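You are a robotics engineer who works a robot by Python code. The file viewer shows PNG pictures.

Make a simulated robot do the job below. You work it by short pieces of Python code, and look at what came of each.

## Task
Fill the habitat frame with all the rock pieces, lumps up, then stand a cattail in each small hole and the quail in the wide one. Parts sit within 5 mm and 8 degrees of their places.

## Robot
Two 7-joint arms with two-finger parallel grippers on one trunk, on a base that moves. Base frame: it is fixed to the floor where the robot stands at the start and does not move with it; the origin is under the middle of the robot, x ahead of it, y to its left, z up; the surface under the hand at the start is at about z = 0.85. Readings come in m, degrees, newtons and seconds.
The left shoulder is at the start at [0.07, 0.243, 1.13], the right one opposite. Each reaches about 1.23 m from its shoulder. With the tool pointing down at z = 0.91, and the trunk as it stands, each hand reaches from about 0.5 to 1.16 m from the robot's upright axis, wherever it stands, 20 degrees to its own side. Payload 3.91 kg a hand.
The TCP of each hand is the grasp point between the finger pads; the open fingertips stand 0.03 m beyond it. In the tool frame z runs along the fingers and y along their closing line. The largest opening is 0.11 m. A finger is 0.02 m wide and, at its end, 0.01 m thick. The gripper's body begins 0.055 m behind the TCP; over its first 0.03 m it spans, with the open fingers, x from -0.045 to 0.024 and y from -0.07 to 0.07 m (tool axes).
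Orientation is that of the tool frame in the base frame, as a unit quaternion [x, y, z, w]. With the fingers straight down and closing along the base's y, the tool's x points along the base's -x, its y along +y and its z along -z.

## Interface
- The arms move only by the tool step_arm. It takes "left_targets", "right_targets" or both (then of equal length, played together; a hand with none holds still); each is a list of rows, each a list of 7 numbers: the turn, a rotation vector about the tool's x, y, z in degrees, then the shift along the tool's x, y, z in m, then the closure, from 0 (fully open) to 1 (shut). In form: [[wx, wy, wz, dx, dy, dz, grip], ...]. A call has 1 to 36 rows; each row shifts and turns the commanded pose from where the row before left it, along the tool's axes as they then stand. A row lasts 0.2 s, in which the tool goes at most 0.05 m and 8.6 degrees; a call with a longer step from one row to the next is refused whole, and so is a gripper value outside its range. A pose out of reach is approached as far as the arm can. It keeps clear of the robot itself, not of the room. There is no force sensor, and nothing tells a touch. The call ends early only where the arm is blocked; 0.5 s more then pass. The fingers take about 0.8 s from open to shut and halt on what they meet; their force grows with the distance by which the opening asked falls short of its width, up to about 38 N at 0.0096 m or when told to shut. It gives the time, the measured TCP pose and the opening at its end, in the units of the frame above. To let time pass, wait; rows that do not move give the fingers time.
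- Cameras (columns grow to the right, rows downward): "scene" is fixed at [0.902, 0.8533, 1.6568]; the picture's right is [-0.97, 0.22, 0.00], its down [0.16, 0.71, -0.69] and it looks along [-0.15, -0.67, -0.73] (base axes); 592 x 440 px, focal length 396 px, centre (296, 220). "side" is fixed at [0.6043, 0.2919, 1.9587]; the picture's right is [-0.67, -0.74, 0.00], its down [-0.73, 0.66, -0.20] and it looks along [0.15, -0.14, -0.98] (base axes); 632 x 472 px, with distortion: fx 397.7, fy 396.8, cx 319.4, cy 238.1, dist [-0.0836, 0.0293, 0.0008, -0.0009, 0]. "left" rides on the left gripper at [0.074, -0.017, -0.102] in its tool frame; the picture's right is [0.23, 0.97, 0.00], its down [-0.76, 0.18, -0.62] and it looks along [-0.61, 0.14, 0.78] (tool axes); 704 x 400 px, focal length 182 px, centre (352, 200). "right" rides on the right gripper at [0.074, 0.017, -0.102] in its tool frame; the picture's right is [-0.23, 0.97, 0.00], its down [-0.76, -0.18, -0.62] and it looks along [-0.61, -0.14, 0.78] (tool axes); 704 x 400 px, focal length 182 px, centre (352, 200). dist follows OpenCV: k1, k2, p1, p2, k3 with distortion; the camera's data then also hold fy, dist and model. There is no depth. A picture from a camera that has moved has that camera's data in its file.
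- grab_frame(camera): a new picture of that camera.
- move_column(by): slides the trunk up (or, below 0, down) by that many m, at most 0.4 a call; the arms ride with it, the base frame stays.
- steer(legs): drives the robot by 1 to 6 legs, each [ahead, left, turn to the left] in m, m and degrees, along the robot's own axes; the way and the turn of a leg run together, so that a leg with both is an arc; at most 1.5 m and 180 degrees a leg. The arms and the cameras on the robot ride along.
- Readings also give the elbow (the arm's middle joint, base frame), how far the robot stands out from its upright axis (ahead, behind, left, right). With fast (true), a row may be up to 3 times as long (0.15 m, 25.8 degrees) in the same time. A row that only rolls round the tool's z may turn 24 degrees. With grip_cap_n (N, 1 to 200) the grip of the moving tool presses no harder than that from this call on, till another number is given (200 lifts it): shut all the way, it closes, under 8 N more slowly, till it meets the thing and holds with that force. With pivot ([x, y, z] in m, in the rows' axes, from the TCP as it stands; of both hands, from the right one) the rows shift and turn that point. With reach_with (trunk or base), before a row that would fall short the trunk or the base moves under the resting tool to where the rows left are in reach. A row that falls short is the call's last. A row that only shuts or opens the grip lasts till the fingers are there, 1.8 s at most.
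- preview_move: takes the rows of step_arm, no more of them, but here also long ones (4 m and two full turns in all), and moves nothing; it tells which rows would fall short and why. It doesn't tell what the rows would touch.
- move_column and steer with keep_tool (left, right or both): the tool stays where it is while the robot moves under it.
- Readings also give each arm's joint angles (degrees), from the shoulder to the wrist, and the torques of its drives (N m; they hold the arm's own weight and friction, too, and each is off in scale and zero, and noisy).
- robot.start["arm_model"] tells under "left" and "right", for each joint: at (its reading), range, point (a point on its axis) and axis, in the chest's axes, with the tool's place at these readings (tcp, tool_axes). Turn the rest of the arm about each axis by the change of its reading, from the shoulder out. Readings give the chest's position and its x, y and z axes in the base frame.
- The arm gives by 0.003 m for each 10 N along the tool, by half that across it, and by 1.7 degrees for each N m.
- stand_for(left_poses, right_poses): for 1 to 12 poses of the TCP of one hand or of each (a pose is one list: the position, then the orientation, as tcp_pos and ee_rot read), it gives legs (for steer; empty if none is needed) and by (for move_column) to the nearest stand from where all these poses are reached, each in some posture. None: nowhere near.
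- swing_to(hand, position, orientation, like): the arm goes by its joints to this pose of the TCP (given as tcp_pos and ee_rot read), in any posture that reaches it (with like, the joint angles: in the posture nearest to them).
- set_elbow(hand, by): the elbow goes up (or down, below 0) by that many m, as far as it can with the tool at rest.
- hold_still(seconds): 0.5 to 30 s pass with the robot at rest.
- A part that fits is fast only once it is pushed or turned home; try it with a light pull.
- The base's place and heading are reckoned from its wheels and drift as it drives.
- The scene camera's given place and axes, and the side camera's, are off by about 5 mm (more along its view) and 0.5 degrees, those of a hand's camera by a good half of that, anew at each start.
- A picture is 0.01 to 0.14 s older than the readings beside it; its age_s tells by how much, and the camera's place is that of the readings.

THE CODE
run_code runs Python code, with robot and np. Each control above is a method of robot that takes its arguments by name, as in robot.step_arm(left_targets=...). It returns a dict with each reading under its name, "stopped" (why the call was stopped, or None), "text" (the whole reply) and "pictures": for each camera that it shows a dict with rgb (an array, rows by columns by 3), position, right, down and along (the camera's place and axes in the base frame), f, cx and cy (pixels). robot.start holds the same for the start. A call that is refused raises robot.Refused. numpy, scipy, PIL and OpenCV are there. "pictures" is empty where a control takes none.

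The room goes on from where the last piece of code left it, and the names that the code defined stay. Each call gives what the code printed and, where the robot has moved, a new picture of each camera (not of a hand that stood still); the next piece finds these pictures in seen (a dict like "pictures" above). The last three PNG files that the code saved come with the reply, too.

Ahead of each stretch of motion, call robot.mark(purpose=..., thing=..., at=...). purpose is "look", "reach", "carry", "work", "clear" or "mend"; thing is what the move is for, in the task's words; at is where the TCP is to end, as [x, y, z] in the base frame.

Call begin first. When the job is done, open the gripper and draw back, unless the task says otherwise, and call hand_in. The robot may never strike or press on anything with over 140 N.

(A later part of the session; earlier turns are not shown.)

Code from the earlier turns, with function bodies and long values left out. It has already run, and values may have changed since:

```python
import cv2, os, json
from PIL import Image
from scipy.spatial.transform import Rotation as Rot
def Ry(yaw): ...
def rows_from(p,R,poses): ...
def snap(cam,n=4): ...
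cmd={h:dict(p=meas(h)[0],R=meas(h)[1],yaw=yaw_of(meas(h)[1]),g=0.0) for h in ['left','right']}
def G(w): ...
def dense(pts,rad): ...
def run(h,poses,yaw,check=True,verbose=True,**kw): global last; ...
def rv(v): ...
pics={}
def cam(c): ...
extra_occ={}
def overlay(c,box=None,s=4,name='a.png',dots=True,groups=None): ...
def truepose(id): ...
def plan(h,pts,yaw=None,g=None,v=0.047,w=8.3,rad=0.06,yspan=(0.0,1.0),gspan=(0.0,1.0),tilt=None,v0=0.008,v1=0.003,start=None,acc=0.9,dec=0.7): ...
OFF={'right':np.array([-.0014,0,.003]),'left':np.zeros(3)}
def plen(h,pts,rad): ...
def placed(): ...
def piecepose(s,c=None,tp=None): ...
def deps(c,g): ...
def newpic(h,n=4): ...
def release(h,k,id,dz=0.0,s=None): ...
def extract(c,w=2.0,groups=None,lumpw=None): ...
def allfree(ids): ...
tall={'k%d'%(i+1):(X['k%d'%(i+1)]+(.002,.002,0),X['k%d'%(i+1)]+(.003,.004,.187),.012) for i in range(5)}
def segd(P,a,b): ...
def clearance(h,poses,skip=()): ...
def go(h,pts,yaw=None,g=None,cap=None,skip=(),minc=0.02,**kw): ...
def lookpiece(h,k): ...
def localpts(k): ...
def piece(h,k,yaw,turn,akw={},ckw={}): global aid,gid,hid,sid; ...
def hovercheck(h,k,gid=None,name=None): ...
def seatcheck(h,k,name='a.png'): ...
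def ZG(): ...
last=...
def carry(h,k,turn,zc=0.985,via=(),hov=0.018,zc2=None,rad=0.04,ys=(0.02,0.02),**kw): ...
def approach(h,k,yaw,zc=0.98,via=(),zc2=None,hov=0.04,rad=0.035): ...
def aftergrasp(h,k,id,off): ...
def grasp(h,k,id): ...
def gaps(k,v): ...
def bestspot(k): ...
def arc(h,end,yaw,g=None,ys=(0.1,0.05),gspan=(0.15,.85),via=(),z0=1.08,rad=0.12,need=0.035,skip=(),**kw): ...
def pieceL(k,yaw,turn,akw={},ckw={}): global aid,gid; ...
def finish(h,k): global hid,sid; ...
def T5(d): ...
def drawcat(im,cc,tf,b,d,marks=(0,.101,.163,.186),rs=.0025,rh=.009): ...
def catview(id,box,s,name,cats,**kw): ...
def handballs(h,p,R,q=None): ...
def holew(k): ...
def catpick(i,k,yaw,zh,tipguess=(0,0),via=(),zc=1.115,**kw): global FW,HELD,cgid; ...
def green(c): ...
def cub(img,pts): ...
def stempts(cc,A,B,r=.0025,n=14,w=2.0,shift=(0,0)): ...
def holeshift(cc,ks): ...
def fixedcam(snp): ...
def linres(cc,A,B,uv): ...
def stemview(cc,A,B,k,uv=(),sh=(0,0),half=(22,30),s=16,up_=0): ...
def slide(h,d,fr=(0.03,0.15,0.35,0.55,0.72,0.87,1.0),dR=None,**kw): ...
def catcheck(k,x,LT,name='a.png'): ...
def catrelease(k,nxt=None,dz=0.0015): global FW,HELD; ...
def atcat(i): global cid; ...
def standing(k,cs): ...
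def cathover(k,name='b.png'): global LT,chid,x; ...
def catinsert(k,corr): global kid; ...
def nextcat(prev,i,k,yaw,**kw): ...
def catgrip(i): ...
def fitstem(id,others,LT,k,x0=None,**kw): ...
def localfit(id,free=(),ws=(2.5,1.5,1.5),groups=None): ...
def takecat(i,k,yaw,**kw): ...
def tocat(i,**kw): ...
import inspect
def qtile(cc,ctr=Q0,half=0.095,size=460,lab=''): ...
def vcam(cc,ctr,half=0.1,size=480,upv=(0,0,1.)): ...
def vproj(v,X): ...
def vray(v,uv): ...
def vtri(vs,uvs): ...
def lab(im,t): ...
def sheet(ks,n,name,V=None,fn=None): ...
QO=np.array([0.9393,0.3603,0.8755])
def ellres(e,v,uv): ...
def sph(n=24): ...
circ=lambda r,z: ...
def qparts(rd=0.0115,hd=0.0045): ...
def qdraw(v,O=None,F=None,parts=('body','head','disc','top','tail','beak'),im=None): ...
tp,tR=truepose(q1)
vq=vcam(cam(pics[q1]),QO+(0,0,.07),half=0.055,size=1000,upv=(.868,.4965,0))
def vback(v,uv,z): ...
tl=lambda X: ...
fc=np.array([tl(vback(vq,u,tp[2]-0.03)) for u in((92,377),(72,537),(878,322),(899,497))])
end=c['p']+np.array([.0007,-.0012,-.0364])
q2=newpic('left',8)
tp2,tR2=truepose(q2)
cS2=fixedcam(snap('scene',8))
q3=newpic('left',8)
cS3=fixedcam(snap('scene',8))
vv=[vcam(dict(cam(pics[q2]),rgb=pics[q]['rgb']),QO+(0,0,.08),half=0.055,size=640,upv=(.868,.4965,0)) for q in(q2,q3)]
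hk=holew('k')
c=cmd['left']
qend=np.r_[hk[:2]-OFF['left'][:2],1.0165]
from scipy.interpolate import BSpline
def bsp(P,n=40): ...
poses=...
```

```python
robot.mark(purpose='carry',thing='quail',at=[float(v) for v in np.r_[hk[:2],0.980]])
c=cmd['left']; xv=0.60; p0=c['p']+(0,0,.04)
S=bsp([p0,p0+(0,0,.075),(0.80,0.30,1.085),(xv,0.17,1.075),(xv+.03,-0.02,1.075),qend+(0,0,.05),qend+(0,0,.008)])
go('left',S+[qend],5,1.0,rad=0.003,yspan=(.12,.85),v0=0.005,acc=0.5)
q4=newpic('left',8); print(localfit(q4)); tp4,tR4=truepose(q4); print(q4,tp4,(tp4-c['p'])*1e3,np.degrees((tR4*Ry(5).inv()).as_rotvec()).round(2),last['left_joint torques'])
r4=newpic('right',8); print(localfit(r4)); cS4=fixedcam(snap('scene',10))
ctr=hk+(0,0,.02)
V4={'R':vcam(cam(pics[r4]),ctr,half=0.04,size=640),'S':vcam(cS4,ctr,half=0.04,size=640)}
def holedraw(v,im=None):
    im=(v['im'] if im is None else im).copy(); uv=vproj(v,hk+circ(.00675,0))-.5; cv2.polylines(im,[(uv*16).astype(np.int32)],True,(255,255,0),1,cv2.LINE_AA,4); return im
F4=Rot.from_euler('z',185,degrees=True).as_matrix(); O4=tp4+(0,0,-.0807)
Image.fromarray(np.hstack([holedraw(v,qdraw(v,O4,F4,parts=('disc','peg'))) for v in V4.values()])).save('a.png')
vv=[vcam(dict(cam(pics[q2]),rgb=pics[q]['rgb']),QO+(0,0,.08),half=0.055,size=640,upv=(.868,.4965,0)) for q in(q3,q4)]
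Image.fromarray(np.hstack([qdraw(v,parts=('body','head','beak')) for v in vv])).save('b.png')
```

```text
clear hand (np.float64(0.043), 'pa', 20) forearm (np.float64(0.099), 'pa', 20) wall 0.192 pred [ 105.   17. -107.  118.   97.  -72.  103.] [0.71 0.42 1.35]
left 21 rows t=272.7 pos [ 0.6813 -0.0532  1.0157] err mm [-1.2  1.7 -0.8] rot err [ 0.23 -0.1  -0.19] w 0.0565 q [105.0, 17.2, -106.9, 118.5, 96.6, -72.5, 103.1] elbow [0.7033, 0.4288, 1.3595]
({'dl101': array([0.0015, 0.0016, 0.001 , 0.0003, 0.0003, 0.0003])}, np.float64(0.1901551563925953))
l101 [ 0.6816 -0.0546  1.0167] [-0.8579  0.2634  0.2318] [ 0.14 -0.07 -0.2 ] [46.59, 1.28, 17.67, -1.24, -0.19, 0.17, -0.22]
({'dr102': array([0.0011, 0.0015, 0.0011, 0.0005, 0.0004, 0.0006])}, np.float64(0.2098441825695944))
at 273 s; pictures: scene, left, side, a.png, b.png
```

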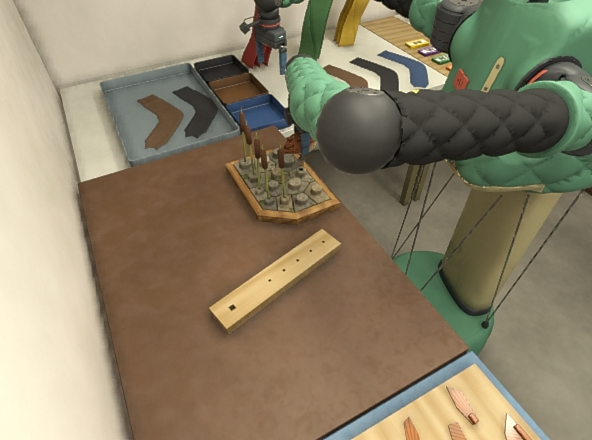

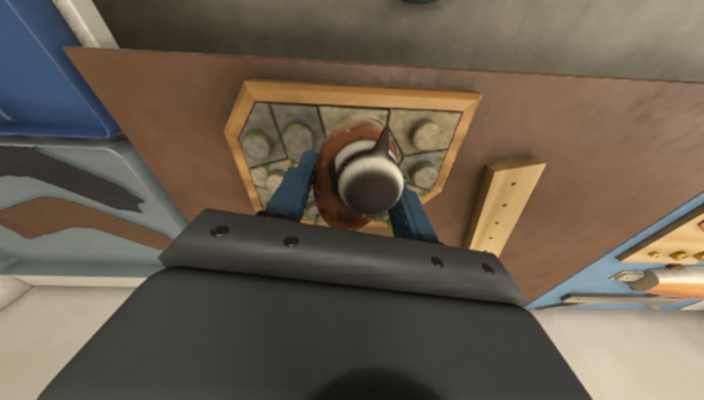

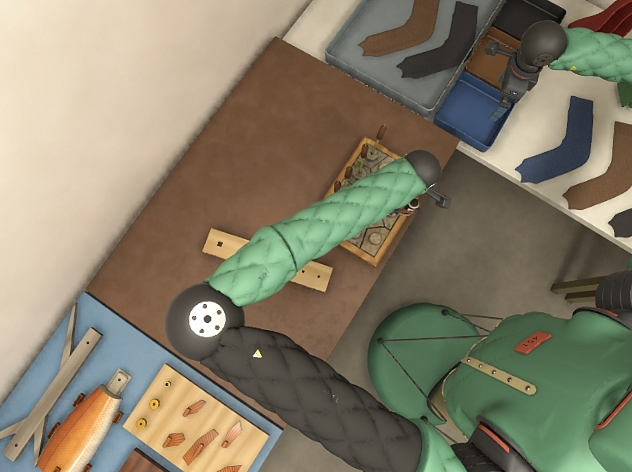

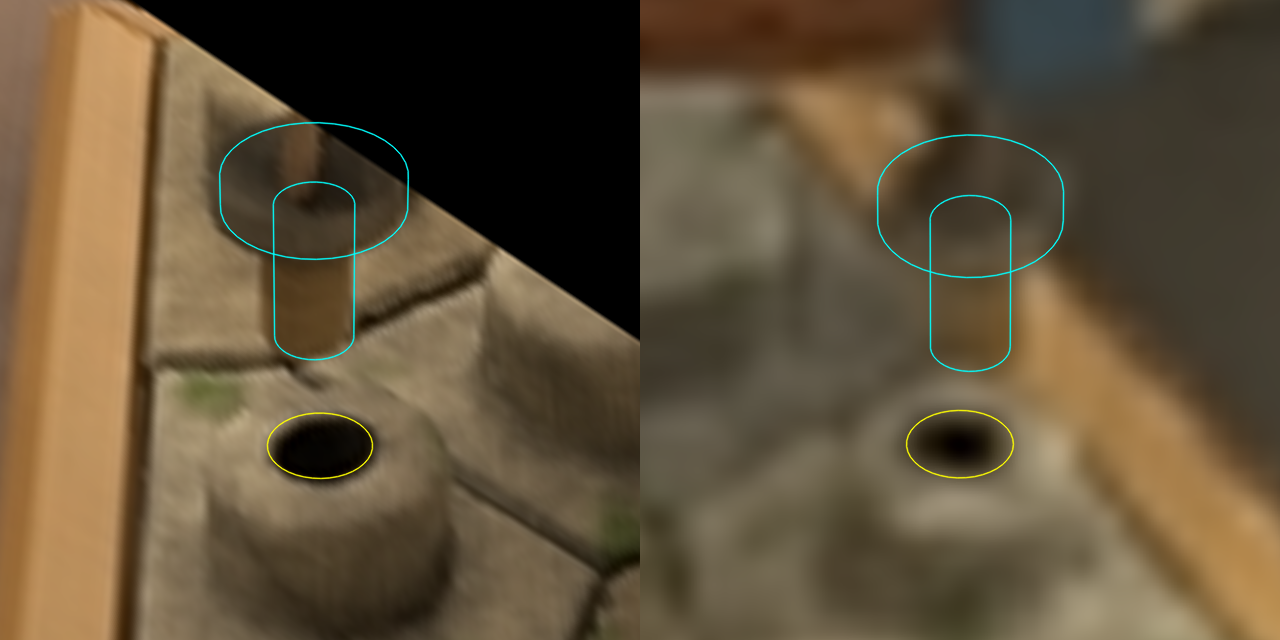

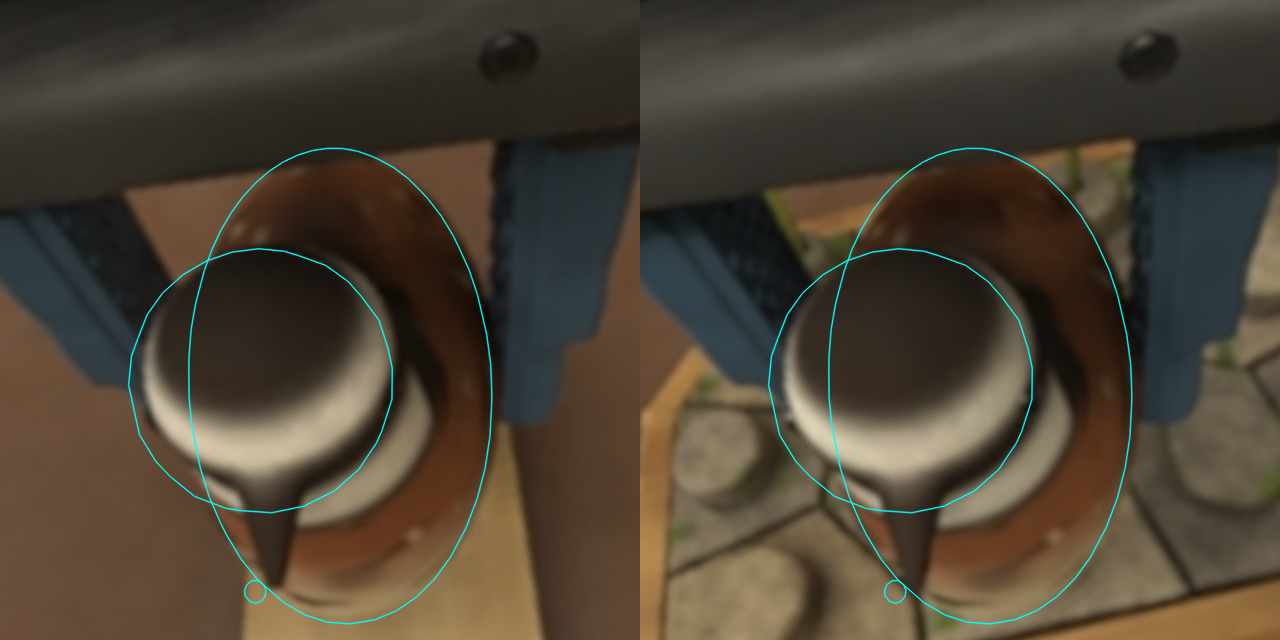

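```python
vR=vcam(cam(pics[r4]),hk+(0,0,.017),half=0.028,size=1000)
im=vR['im'].astype(float); im=np.clip((im/255)**0.8*330,0,255).astype(np.uint8)
for i in range(0,1000,50):
    for j in range(0,1000,50): cv2.circle(im,(i,j),1 if (i%100 or j%100) else 2,(0,255,0),-1)
Image.fromarray(im).save('a.png')
# in-hand motion q2 -> q4 by patches
v2,v4=[vcam(dict(cam(pics[q2]),rgb=pics[q]['rgb']),QO+(0,0,.08),half=0.055,size=640,upv=(.868,.4965,0)) for q in(q2,q4)]
g2,g4=[np.log(v['im'].astype(np.float32).mean(-1)+8) for v in(v2,v4)]
def pshift(a,b,box):
    x0,y0,x1,y1=box; r=cv2.matchTemplate(b[y0-16:y1+16,x0-16:x1+16],a[y0:y1,x0:x1],cv2.TM_CCOEFF_NORMED); j,i=np.unravel_index(r.argmax(),r.shape)
    f=lambda m,c,p:.5*(m-p)/(m-2*c+p)
    if min(i,j)<1 or max(i,j)>31: return None
    return np.array([i-16+f(r[j,i-1],r[j,i],r[j,i+1]),j-16+f(r[j-1,i],r[j,i],r[j+1,i])]),r.max()
for n,box,z in(('head',(160,330,370,470),.994),('beak',(235,500,300,590),.988),('throat',(350,380,450,520),.972),('chest spot',(385,515,430,555),.945),('belly marks',(290,570,390,612),.935),('back',(235,205,275,245),.965),('side spot',(440,255,472,292),.955),('side spot2',(445,365,478,405),.95)):
    r=pshift(g2,g4,box)
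    if r is None: print(n,None); continue
    u=np.array([(box[0]+box[2])/2,(box[1]+box[3])/2]); A=vback(v2,u,z); B=vback(v2,u+r[0],z)
    print(n,r[0].round(1),round(float(r[1]),3),'tool pos',(tR2.inv().apply(A-tp2)*1e3).round(1),'shift',(tR2.inv().apply(B-A)*1e3).round(2))
```

```text
head [11.7  3.7] 0.995 tool pos [ 37.7  -0.1 -38.1] shift [ 0.53 -1.21 -0.01]
beak [11.2  3.9] 0.94 tool pos [ 50.2   0.6 -32.1] shift [ 0.44 -1.12 -0.01]
throat [9.4 4.1] 0.978 tool pos [ 34.3 -11.6 -16.2] shift [ 0.65 -1.12 -0.01]
chest spot [6.  1.6] 0.996 tool pos [ 36.4 -10.2  10.8] shift [ 0.3  -0.91 -0.01]
belly marks [5.7 1. ] 0.967 tool pos [41.7  2.  20.9] shift [ 0.21 -0.94 -0.01]
back [4.2 5.3] 0.881 tool pos [-13.2  11.4  -9.1] shift [ 1.37 -0.83 -0.  ]
side spot [3.  1.3] 0.892 tool pos [ -5.2 -22.3   0.7] shift [ 0.35 -0.47 -0.  ]
side spot2 [6.6 3.3] 0.955 tool pos [ 14.  -21.    5.8] shift [ 0.72 -0.98 -0.01]
at 273 s; pictures: a.png
```

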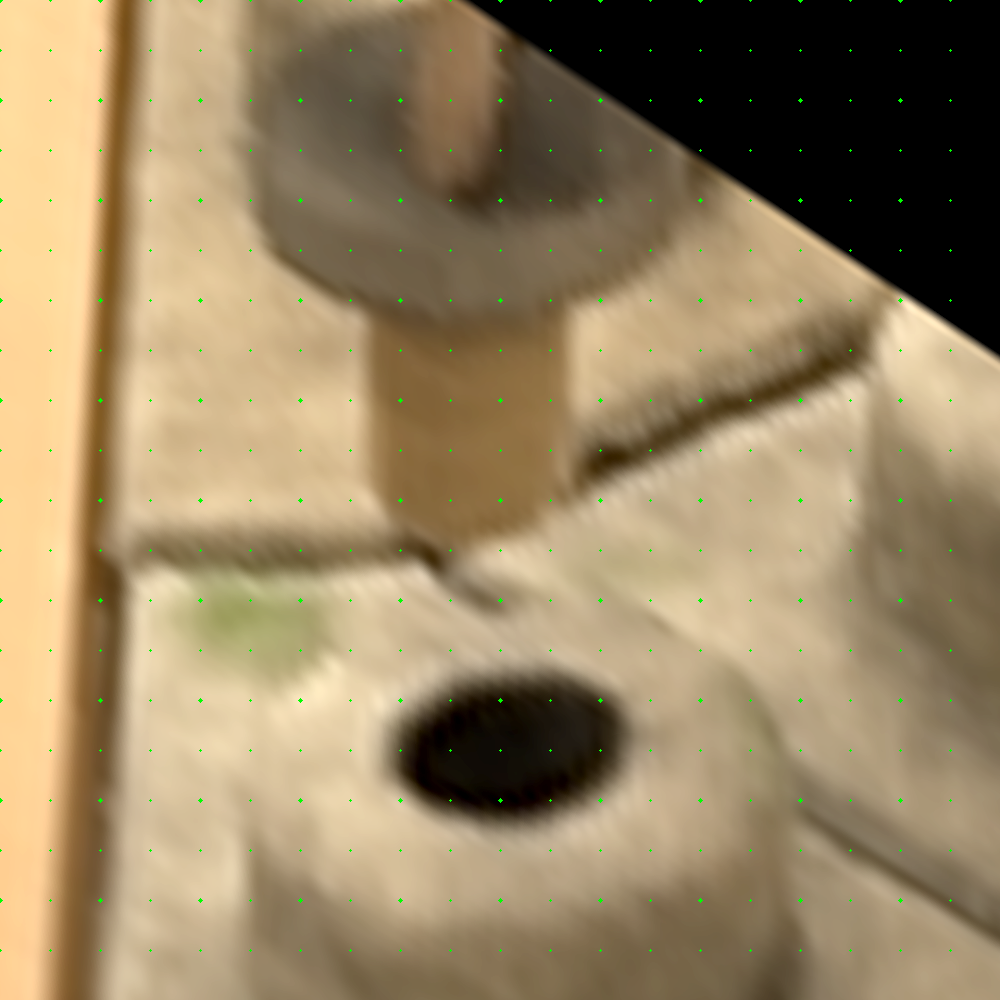

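```python
slide('left',(0.00275,-0.0017,-0.014),fr=(0.1,0.4,0.75,1.0))
def qlook(name='a.png',dz=.012):
    q=newpic('left',8); localfit(q); tp,tR=truepose(q); c=cmd['left']
    print(q,'tcp-hole',((tp-hk)*1e3).round(2),'true-cmd',((tp-c['p'])*1e3).round(2),np.degrees((tR*Ry(c['yaw']).inv()).as_rotvec()).round(2),last['left_joint torques'])
    g=np.log(vcam(dict(cam(pics[q2]),rgb=pics[q]['rgb']),QO+(0,0,.08),half=0.055,size=640,upv=(.868,.4965,0))['im'].astype(np.float32).mean(-1)+8)
    print(' in-hand px: head',pshift(g4,g,(170,335,380,475)),'chest',pshift(g4,g,(390,517,435,557)))
    cr=dict(cam(pics[r4]),rgb=snap('right',10)['rgb']); v=vcam(cr,hk+(0,0,.017),half=0.028,size=1000)
    im=np.clip((v['im']/255.)**0.8*330,0,255).astype(np.uint8)
    for i in range(0,1000,50):
        for j in range(0,1000,50): cv2.circle(im,(i,j),1 if (i%100 or j%100) else 2,(0,255,0),-1)
    cv2.ellipse(im,(510,746),(120,75),0,0,360,(255,255,0),1,cv2.LINE_AA)
    s=vcam(fixedcam(snap('scene',10)),hk+(0,0,.017),half=0.04,size=1000)
    Image.fromarray(np.hstack([im[:,150:850],holedraw(s)[:,200:800]])).save(name); return q,v
q5,vR5=qlook()
```

```text
left 4 rows t=273.9 pos [ 0.6854 -0.0554  1.002 ] err mm [ 0.2  1.2 -0.5] rot err [ 0.23 -0.1  -0.19] w 0.0565 q [104.4, 16.7, -107.9, 117.9, 95.6, -71.7, 103.1] elbow [0.7061, 0.426, 1.3516]
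l103 tcp-hole [  1.88  -0.94 103.14] true-cmd [-0.67 -0.14  0.19] [ 0.14 -0.07 -0.18] [46.59, 0.39, 17.53, -1.4, -0.12, 0.17, -0.25]
 in-hand px: head (array([ 0.1799, -0.1346]), np.float32(0.9986563)) chest (array([0.0597, 0.0777]), np.float32(0.9993315))
at 274 s; pictures: scene, left, side, a.png
```

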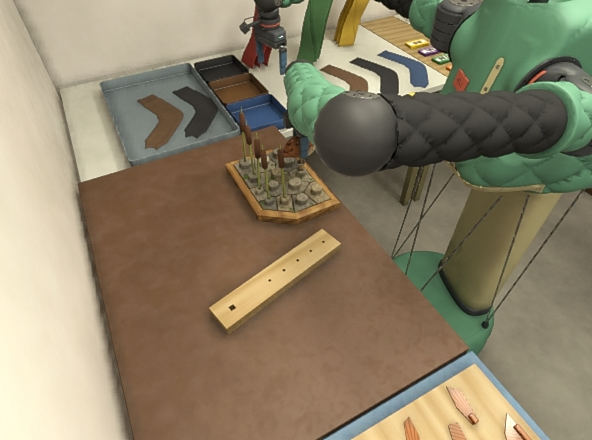

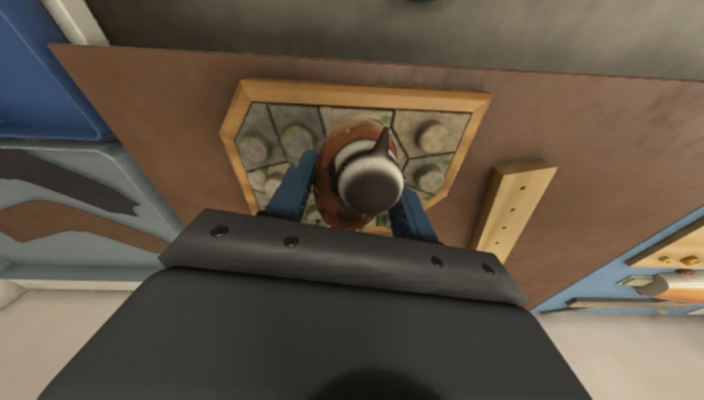

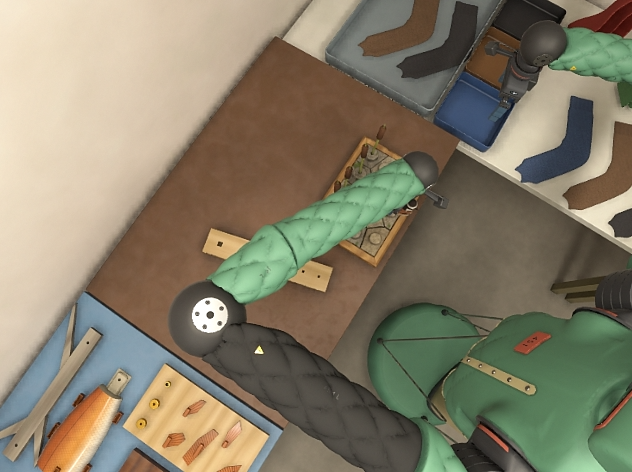

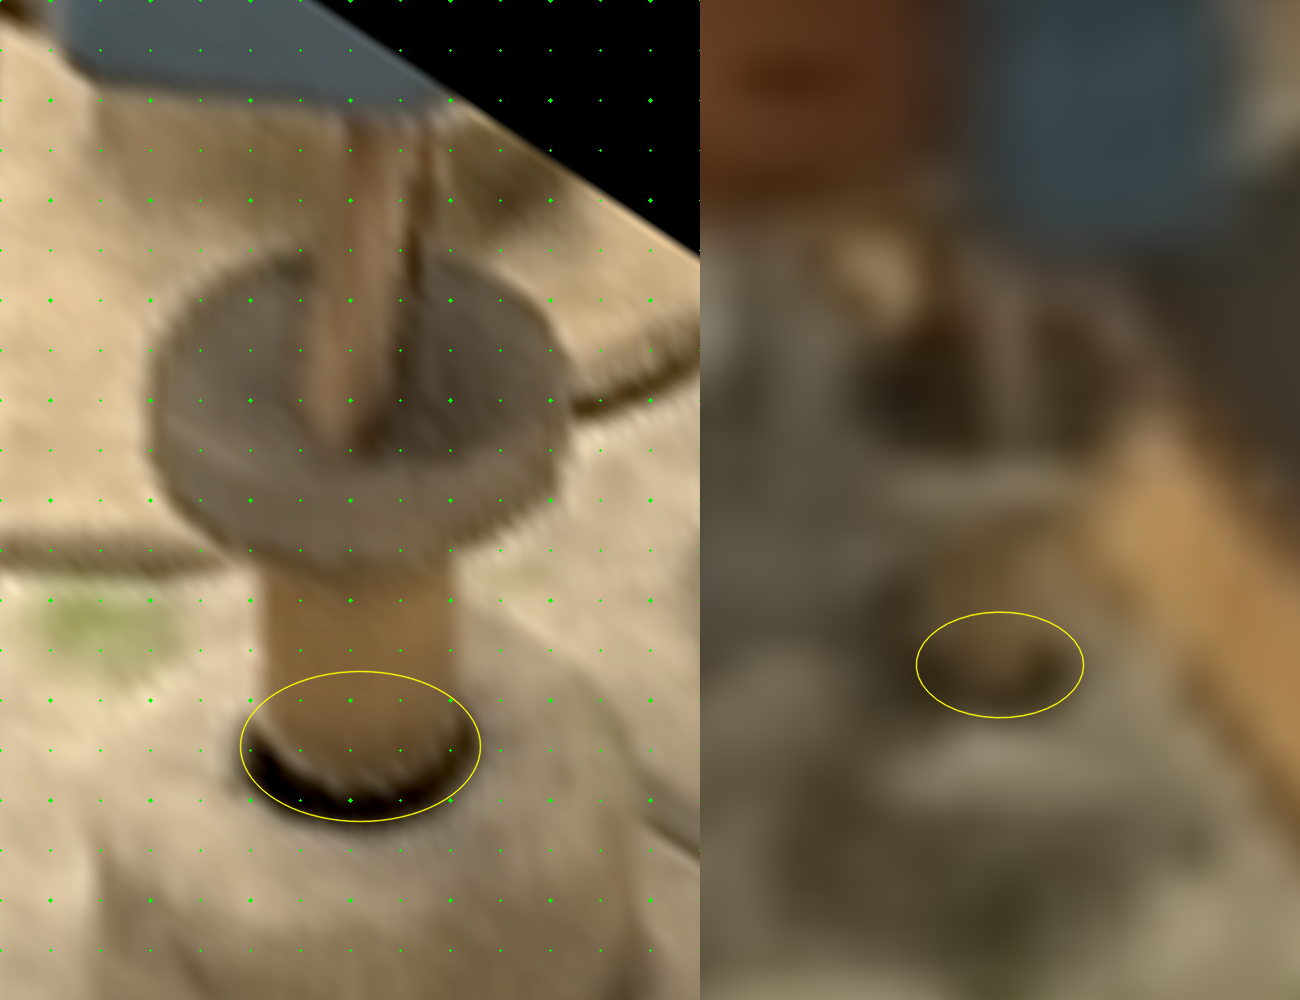

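```python
off0=truepose(q5)[0]-cmd['left']['p']
slide('left',(-0.0001,0.0003,-0.009),fr=(0.25,0.6,1.0))
q6,vR6=qlook('a.png'); sf=(truepose(q6)[0]-cmd['left']['p']-off0)[2]; print('shortfall mm',sf*1e3)
g6=np.log(vcam(dict(cam(pics[q2]),rgb=pics[q6]['rgb']),QO+(0,0,.08),half=0.055,size=640,upv=(.868,.4965,0))['im'].astype(np.float32).mean(-1)+8)
ps=pshift(g4,g6,(170,335,380,475))
assert sf<0.0015 and ps is not None and np.abs(ps[0]).max()<6,'blocked at the mouth'
slide('left',(0,0,-(truepose(q6)[0][2]-hk[2]-0.0807)-0.0015),fr=(0.35,0.7,0.9,1.0))
q7,vR7=qlook('b.png'); print('shortfall mm',(truepose(q7)[0]-cmd['left']['p']-off0)[2]*1e3)
```

```text
left 3 rows t=274.8 pos [ 0.6855 -0.0556  0.9935] err mm [0.4 0.7 0. ] rot err [ 0.23  0.01 -0.19] w 0.0565 q [103.8, 16.7, -108.3, 117.9, 94.9, -71.4, 103.3] elbow [0.7082, 0.4233, 1.3438]
l104 tcp-hole [ 2.01 -0.44 94.48] true-cmd [-0.44  0.06  0.53] [ 0.14  0.04 -0.19] [46.68, 1.84, 17.37, -2.12, -0.21, -0.01, -0.25]
 in-hand px: head (array([ 0.036 , -0.2802]), np.float32(0.99758905)) chest (array([ 0.0216, -0.0988]), np.float32(0.9991214))
shortfall mm 0.34061413606556457
left 4 rows t=275.8 pos [ 0.6843 -0.0547  0.9834] err mm [-0.8  1.6  5.2] rot err [ 0.13 -0.45 -0.19] w 0.0565 q [103.0, 16.5, -108.9, 117.8, 93.5, -70.9, 103.7] elbow [0.7124, 0.4219, 1.3371]
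l105 tcp-hole [ 1.63 -0.31 83.1 ] true-cmd [-0.82  0.19  4.43] [ 0.   -0.27 -0.16] [41.29, 0.26, 11.9, -0.55, 0.0, -0.02, -0.27]
 in-hand px: head (array([ 0.4918, -0.7911]), np.float32(0.9961252)) chest (array([-0.0083, -0.1786]), np.float32(0.9989101))
shortfall mm 4.238121891407154
at 276 s; pictures: scene, left, side, a.png, b.png
```

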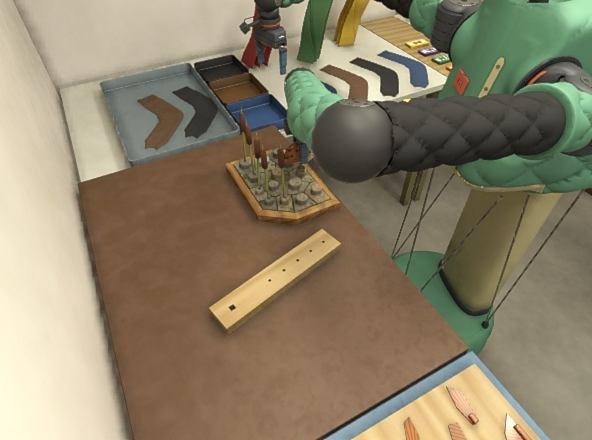

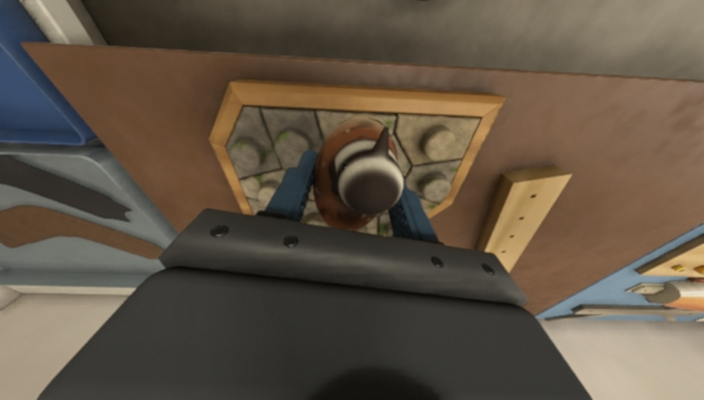

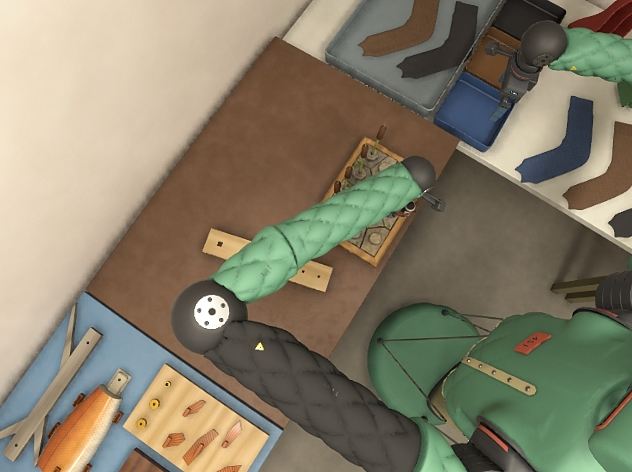

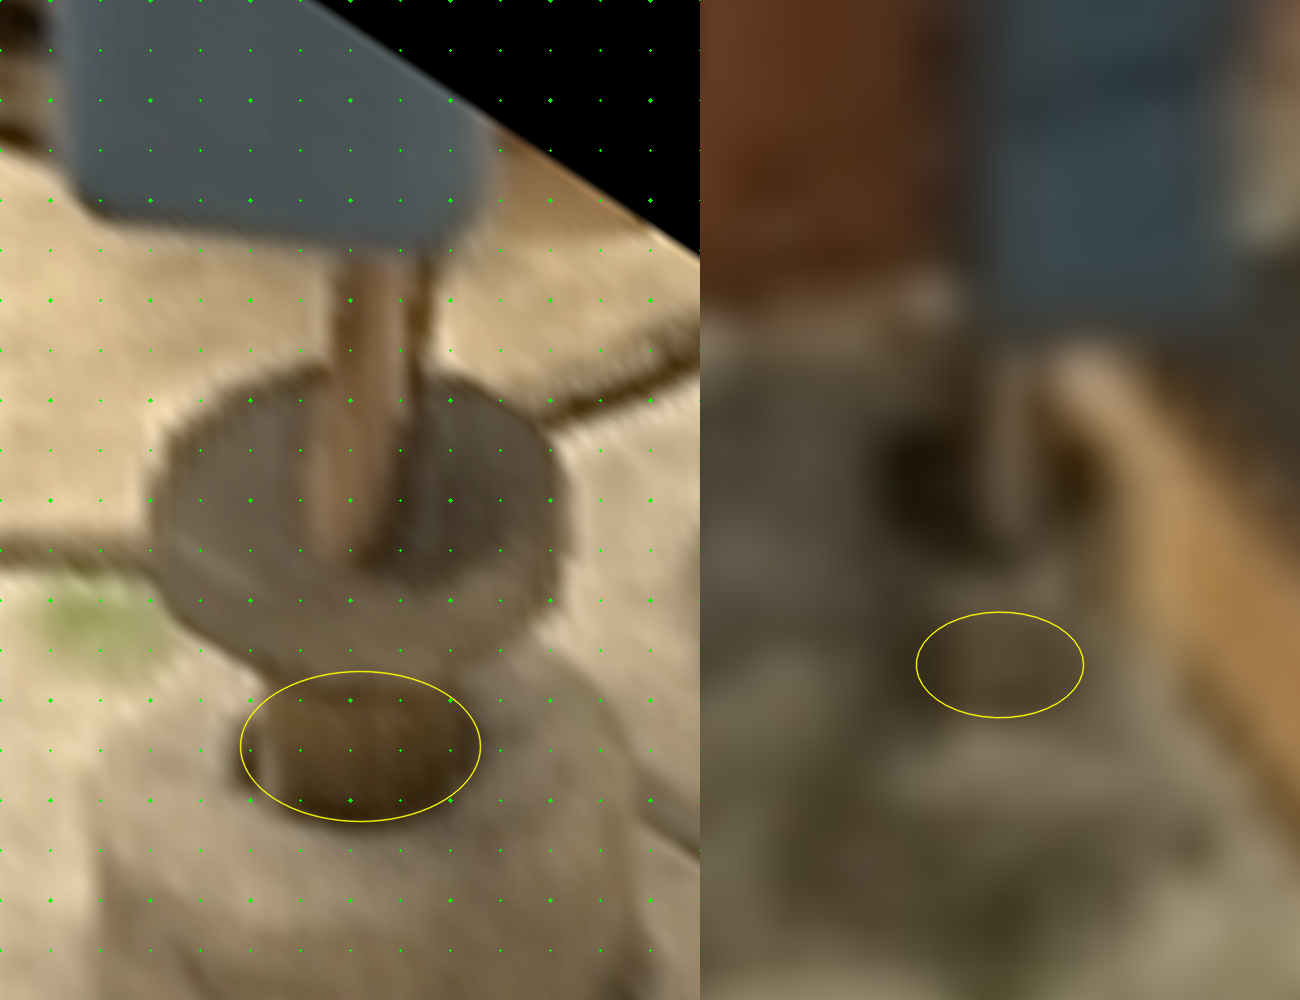

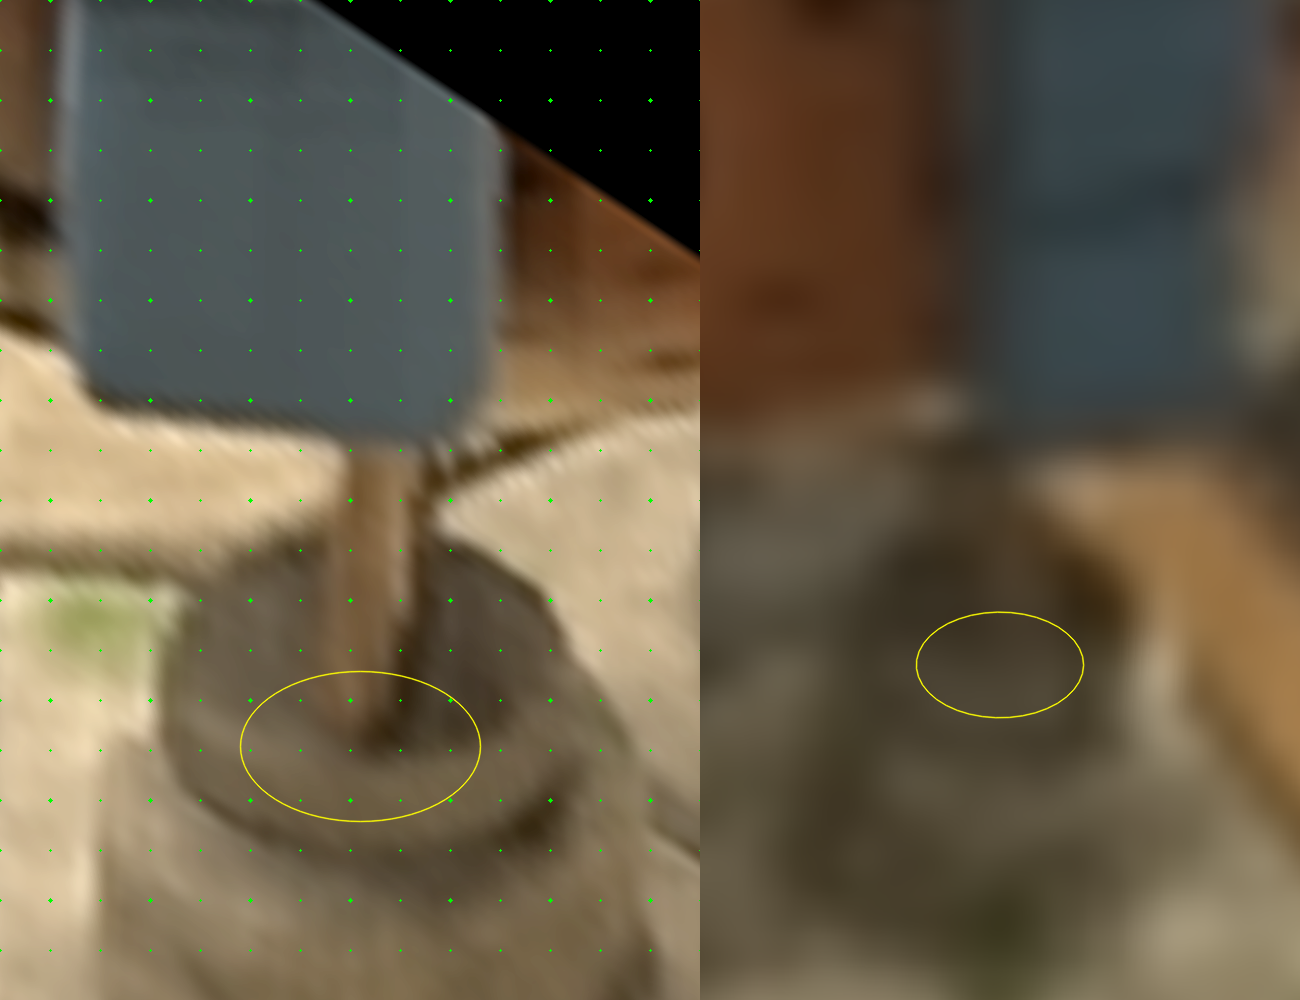

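```python
c=cmd['left']; park=np.array([0.66,0.22,1.20])
robot.mark(purpose='clear',thing='quail',at=[float(v) for v in park])
q=c['p']+(0,0,.0035)
run('left',[(q,c['R'],c['g']),(q,c['R'],G(0.085))],c['yaw'])
FW=0.085; HELD=[]
Fk=Rot.from_euler('z',185,degrees=True).as_matrix(); Ok=hk+(0,0,.002)
tall['qb']=(Ok+Fk@np.array([.015,0,.063]),Ok+Fk@np.array([-.035,0,.058]),.029); tall['qh']=(Ok+Fk@np.array([.025,0,.09]),Ok+Fk@np.array([.031,0,.1135]),.016)
assert last['left_width']>0.075
p0=c['p']+(0,0,.085)
S=bsp([p0,p0+(0,0,.07),(0.675,0.03,1.20),park],25)
poses,y=plan('left',S,5,G(0.085),rad=0.003)
print([clearance('left',[p])[0] for p in poses])
go('left',S,5,G(0.085),rad=0.003,skip=('qb','qh'))
```

```text
left 2 rows t=276.7 pos [ 0.6838 -0.0542  0.983 ] err mm [-1.3  2.1  1.3] rot err [ 0.13 -0.34 -0.19] w 0.0856 q [102.9, 16.6, -108.9, 117.9, 93.6, -70.9, 103.7] elbow [0.7086, 0.4216, 1.3364]
[(np.float64(0.008), 'qb', 0), (np.float64(0.022), 'qb', 0), (np.float64(0.04), 'qh', 0), (np.float64(0.064), 'qh', 0), (np.float64(0.073), 'pa', 0), (np.float64(0.089), 'pa', 0), (np.float64(0.098), 'pa', 0), (np.float64(0.104), 'pa', 0), (np.float64(0.122), 'pa', 0), (np.float64(0.141), 'pa', 0), (np.float64(0.151), 'pa', 0), (np.float64(0.157), 'pa', 0), (np.float64(0.159), 'pa', 0)]
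clear hand (np.float64(0.042), 'pa', 0) forearm (np.float64(0.08), 'pa', 0) wall 0.506 pred [ 118.   52. -100.  132.  111.  -88.   83.] [0.52 0.7  1.39]
left 13 rows t=280.2 pos [0.6594 0.2211 1.2003] err mm [-0.6  1.1  0.3] rot err [ 0.11  0.   -0.19] w 0.0856 q [117.8, 51.7, -99.1, 131.9, 110.8, -88.3, 83.3] elbow [0.5155, 0.7045, 1.3961]
at 280 s; pictures: scene, left, side
```

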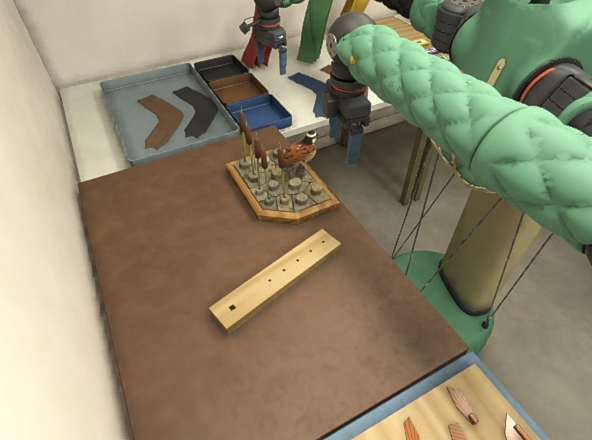

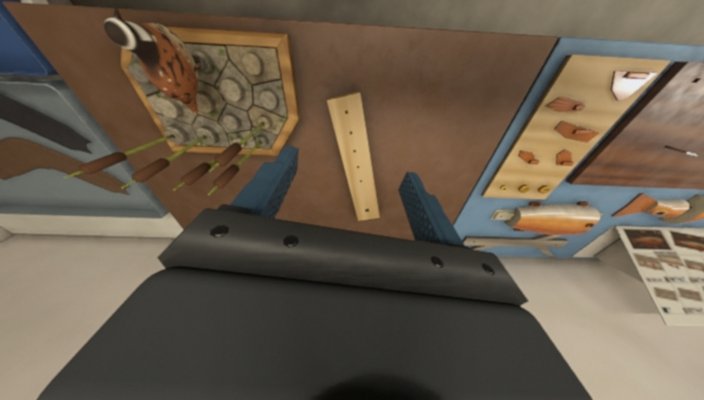

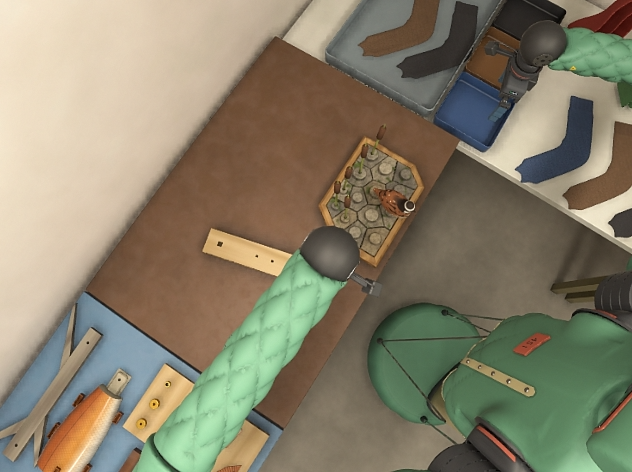

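```python
qf=newpic('left',10); print(localfit(qf)); cL=cam(pics[qf]); cS=fixedcam(snap('scene',12)); cD=fixedcam(snap('side',12)); cR=dict(cam(pics[r4]),rgb=snap('right',10)['rgb'])
for k in 'fdmga':
    try: standing(k,[cS,cD,cL])
    except Exception as e: print(k,e)
ctr=hk+(0,0,.06)
VF={'L':vcam(cL,ctr),'S':vcam(cS,ctr),'D':vcam(cD,ctr,upv=(1,0,0)),'R':vcam(cR,hk+(0,0,.02),half=.05)}
T=[lab(qdraw(VF[k],Ok,Fk),k) for k in 'LSDR']
Image.fromarray(np.vstack([np.hstack(T[:2]),np.hstack(T[2:])])).save('a.png')
fc_=np.array([0.755,-0.03,0.95])
Image.fromarray(np.hstack([vcam(cL,fc_,half=.19,size=700)['im'],vcam(cD,fc_-(0,0,.04),half=.19,size=700,upv=(1,0,0))['im']])).save('b.png')
```

```text
({'dl106': array([0.0012, 0.0013, 0.001 , 0.0005, 0.0005, 0.0006])}, np.float64(0.24752585084902382))
f foot mm [-0.3  0.1] lean deg [-2.8  0.2] [14, 14, 14]
d foot mm [0.2 0. ] lean deg [1.7 0.3] [14, 7, 14]
m foot mm [ 0.3 -0.1] lean deg [-3.1  0.8] [14, 5, 0]
g foot mm [-0.1  0.7] lean deg [ 1.8 -0.6] [11, 4, 14]
a foot mm [-0.2  0.1] lean deg [2.  0.8] [14, 12, 14]
at 280 s; pictures: a.png, b.png
```

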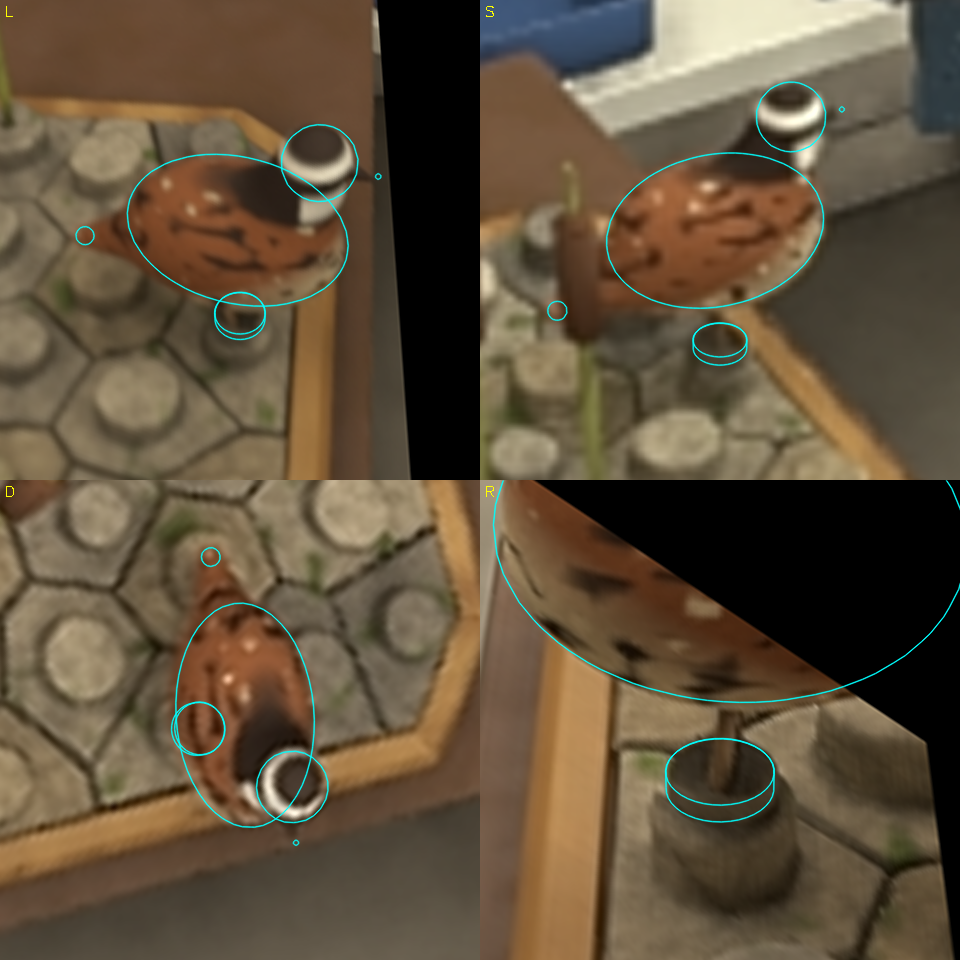

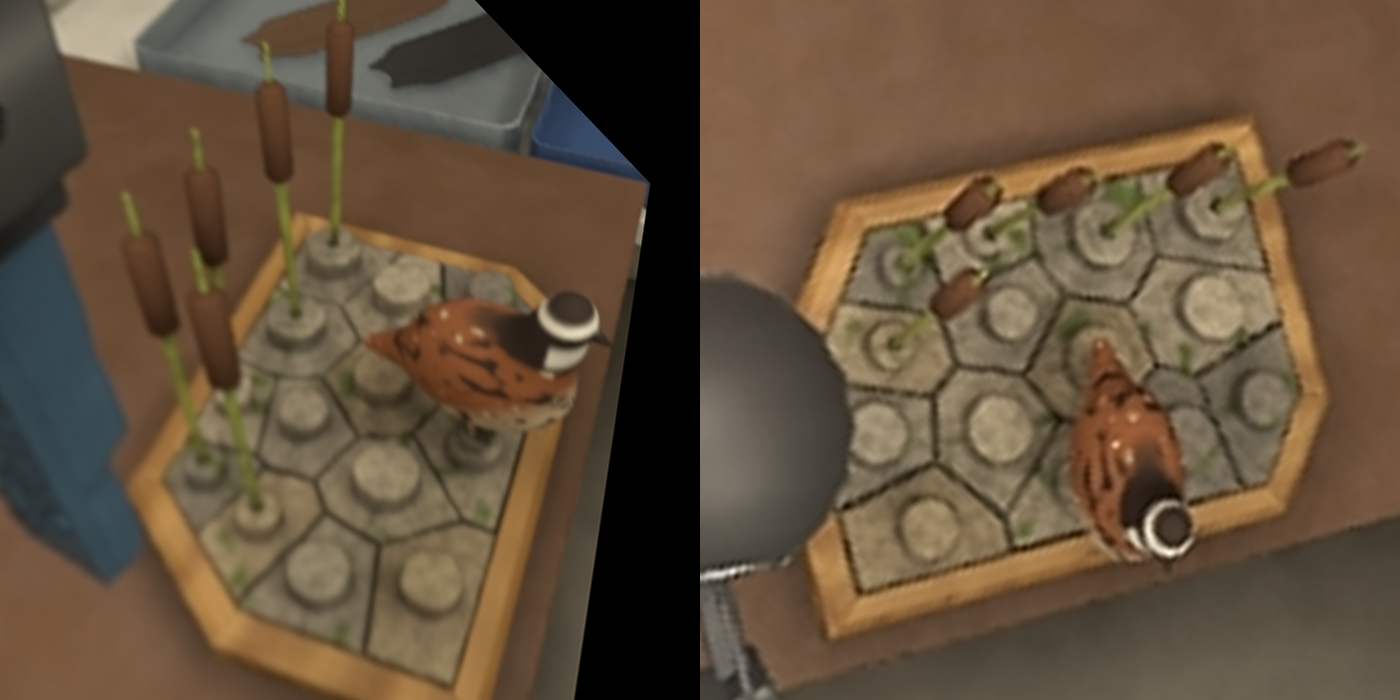

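```python
placed()
overlay(pics[qf],box=(105,15,315,175),s=6,name='a.png',dots=False)
A=np.hstack([pics['scene']['rgb'],cS['rgb']]).astype(np.uint8); B=np.hstack([pics['side']['rgb'],cD['rgb']]).astype(np.uint8)
W=max(A.shape[1],B.shape[1]); pad=lambda I:np.pad(I,((0,0),(0,W-I.shape[1]),(0,0)))
Image.fromarray(np.vstack([pad(A),pad(B)])).save('b.png')
print(last['left_width'],last['right_width'])
```

```text
placed: {'a': (0.9, -0.0, 0.4), 'b': (0.3, -0.6, -0.5), 'c': (-0.4, 1.2, 0.2), 'd': (-0.2, -0.2, -0.0), 'e': (-0.5, -0.8, -0.1), 'f': (-0.4, 0.0, 0.3), 'g': (0.4, 0.7, 1.0), 'h': (-0.6, -0.6, 0.4), 'i': (-1.0, -0.1, 0.1), 'j': (-0.3, 0.0, 0.3), 'k': (-0.2, -0.8, -0.7), 'l': (-1.6, -1.0, -0.6), 'm': (0.9, -0.2, -0.2), 'n': (-0.1, -0.0, -0.8)}
0.0856 0.1078
at 280 s; pictures: a.png, b.png
```

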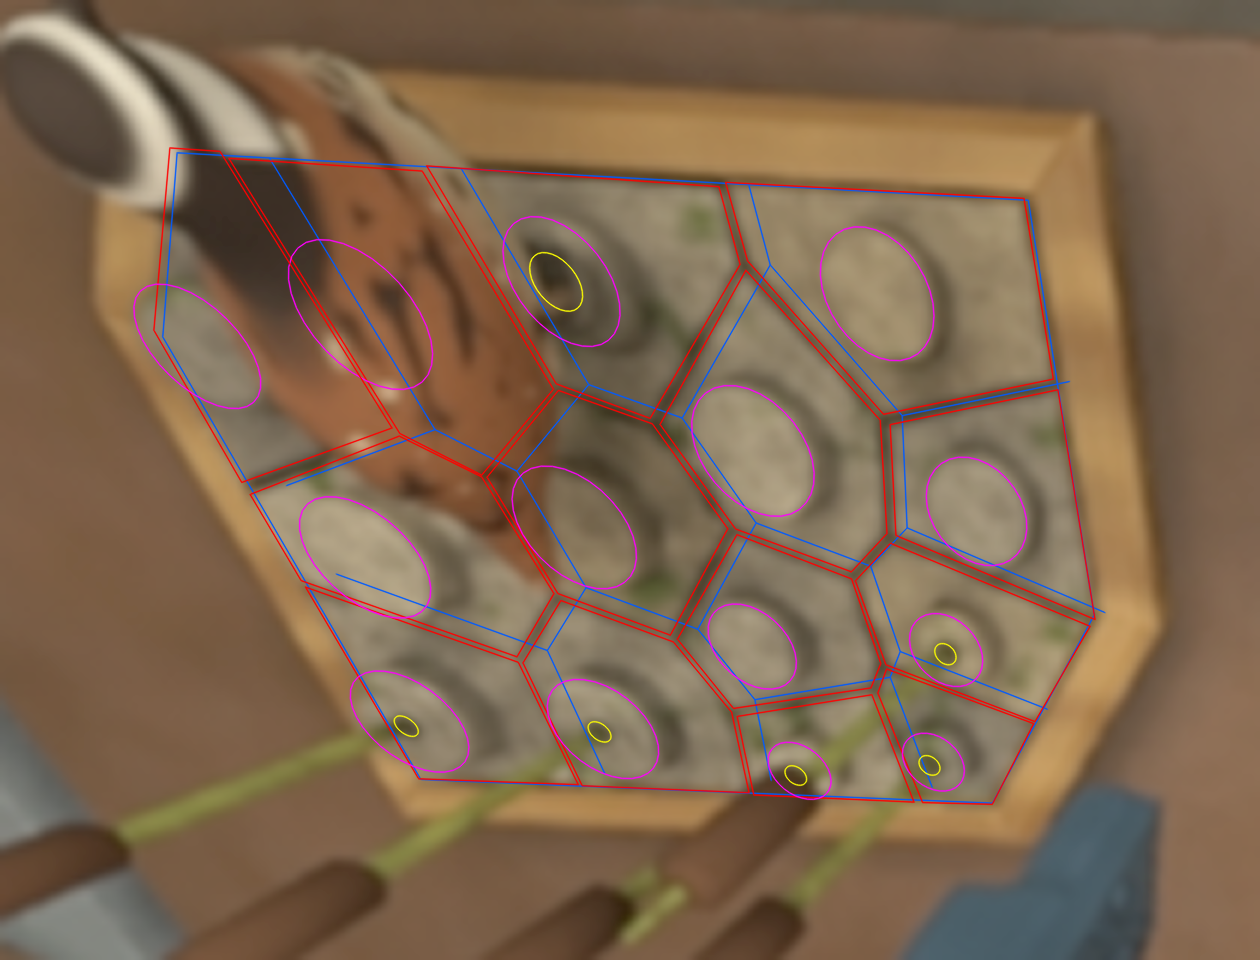

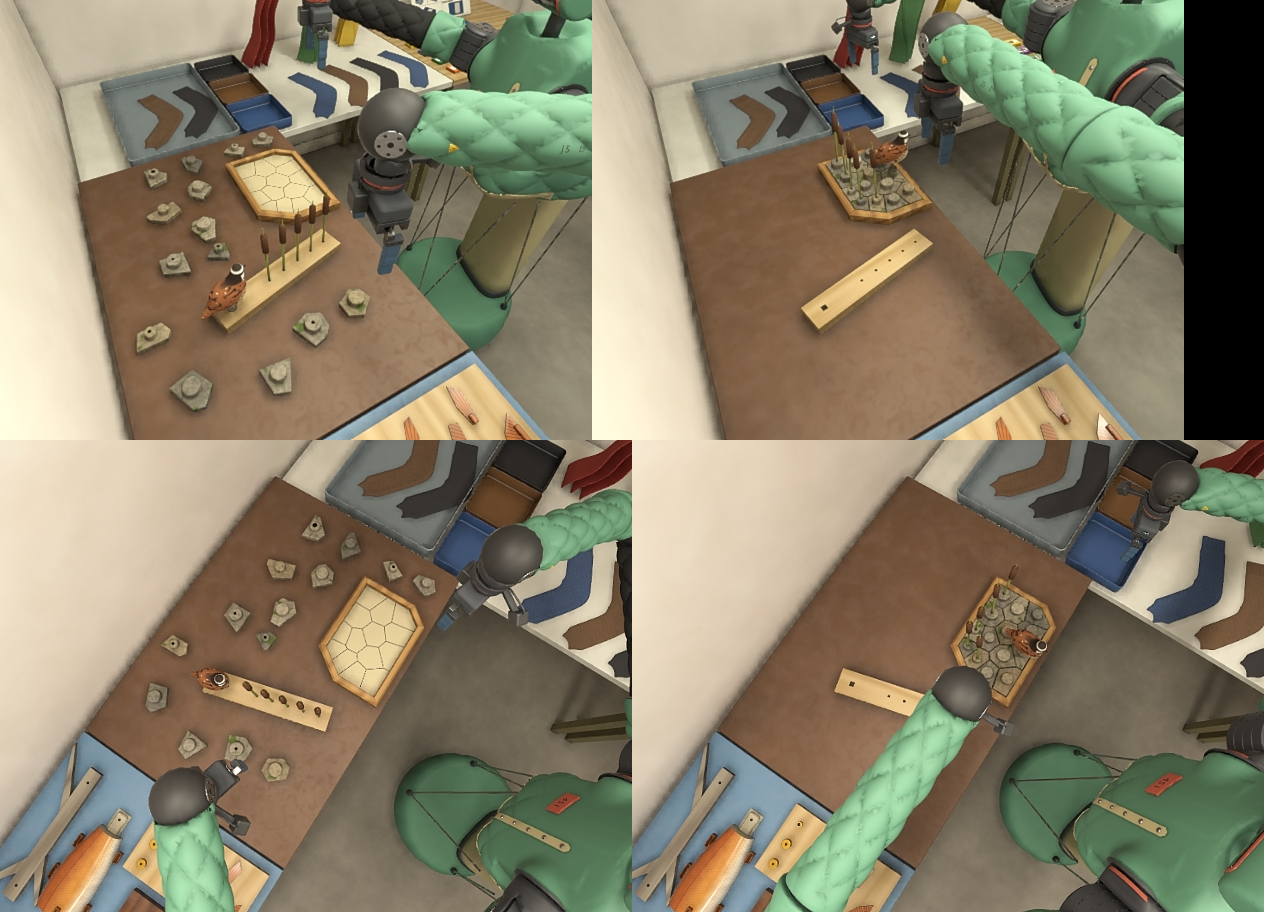

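Request:
hand_in()

```text
Handed in.
```

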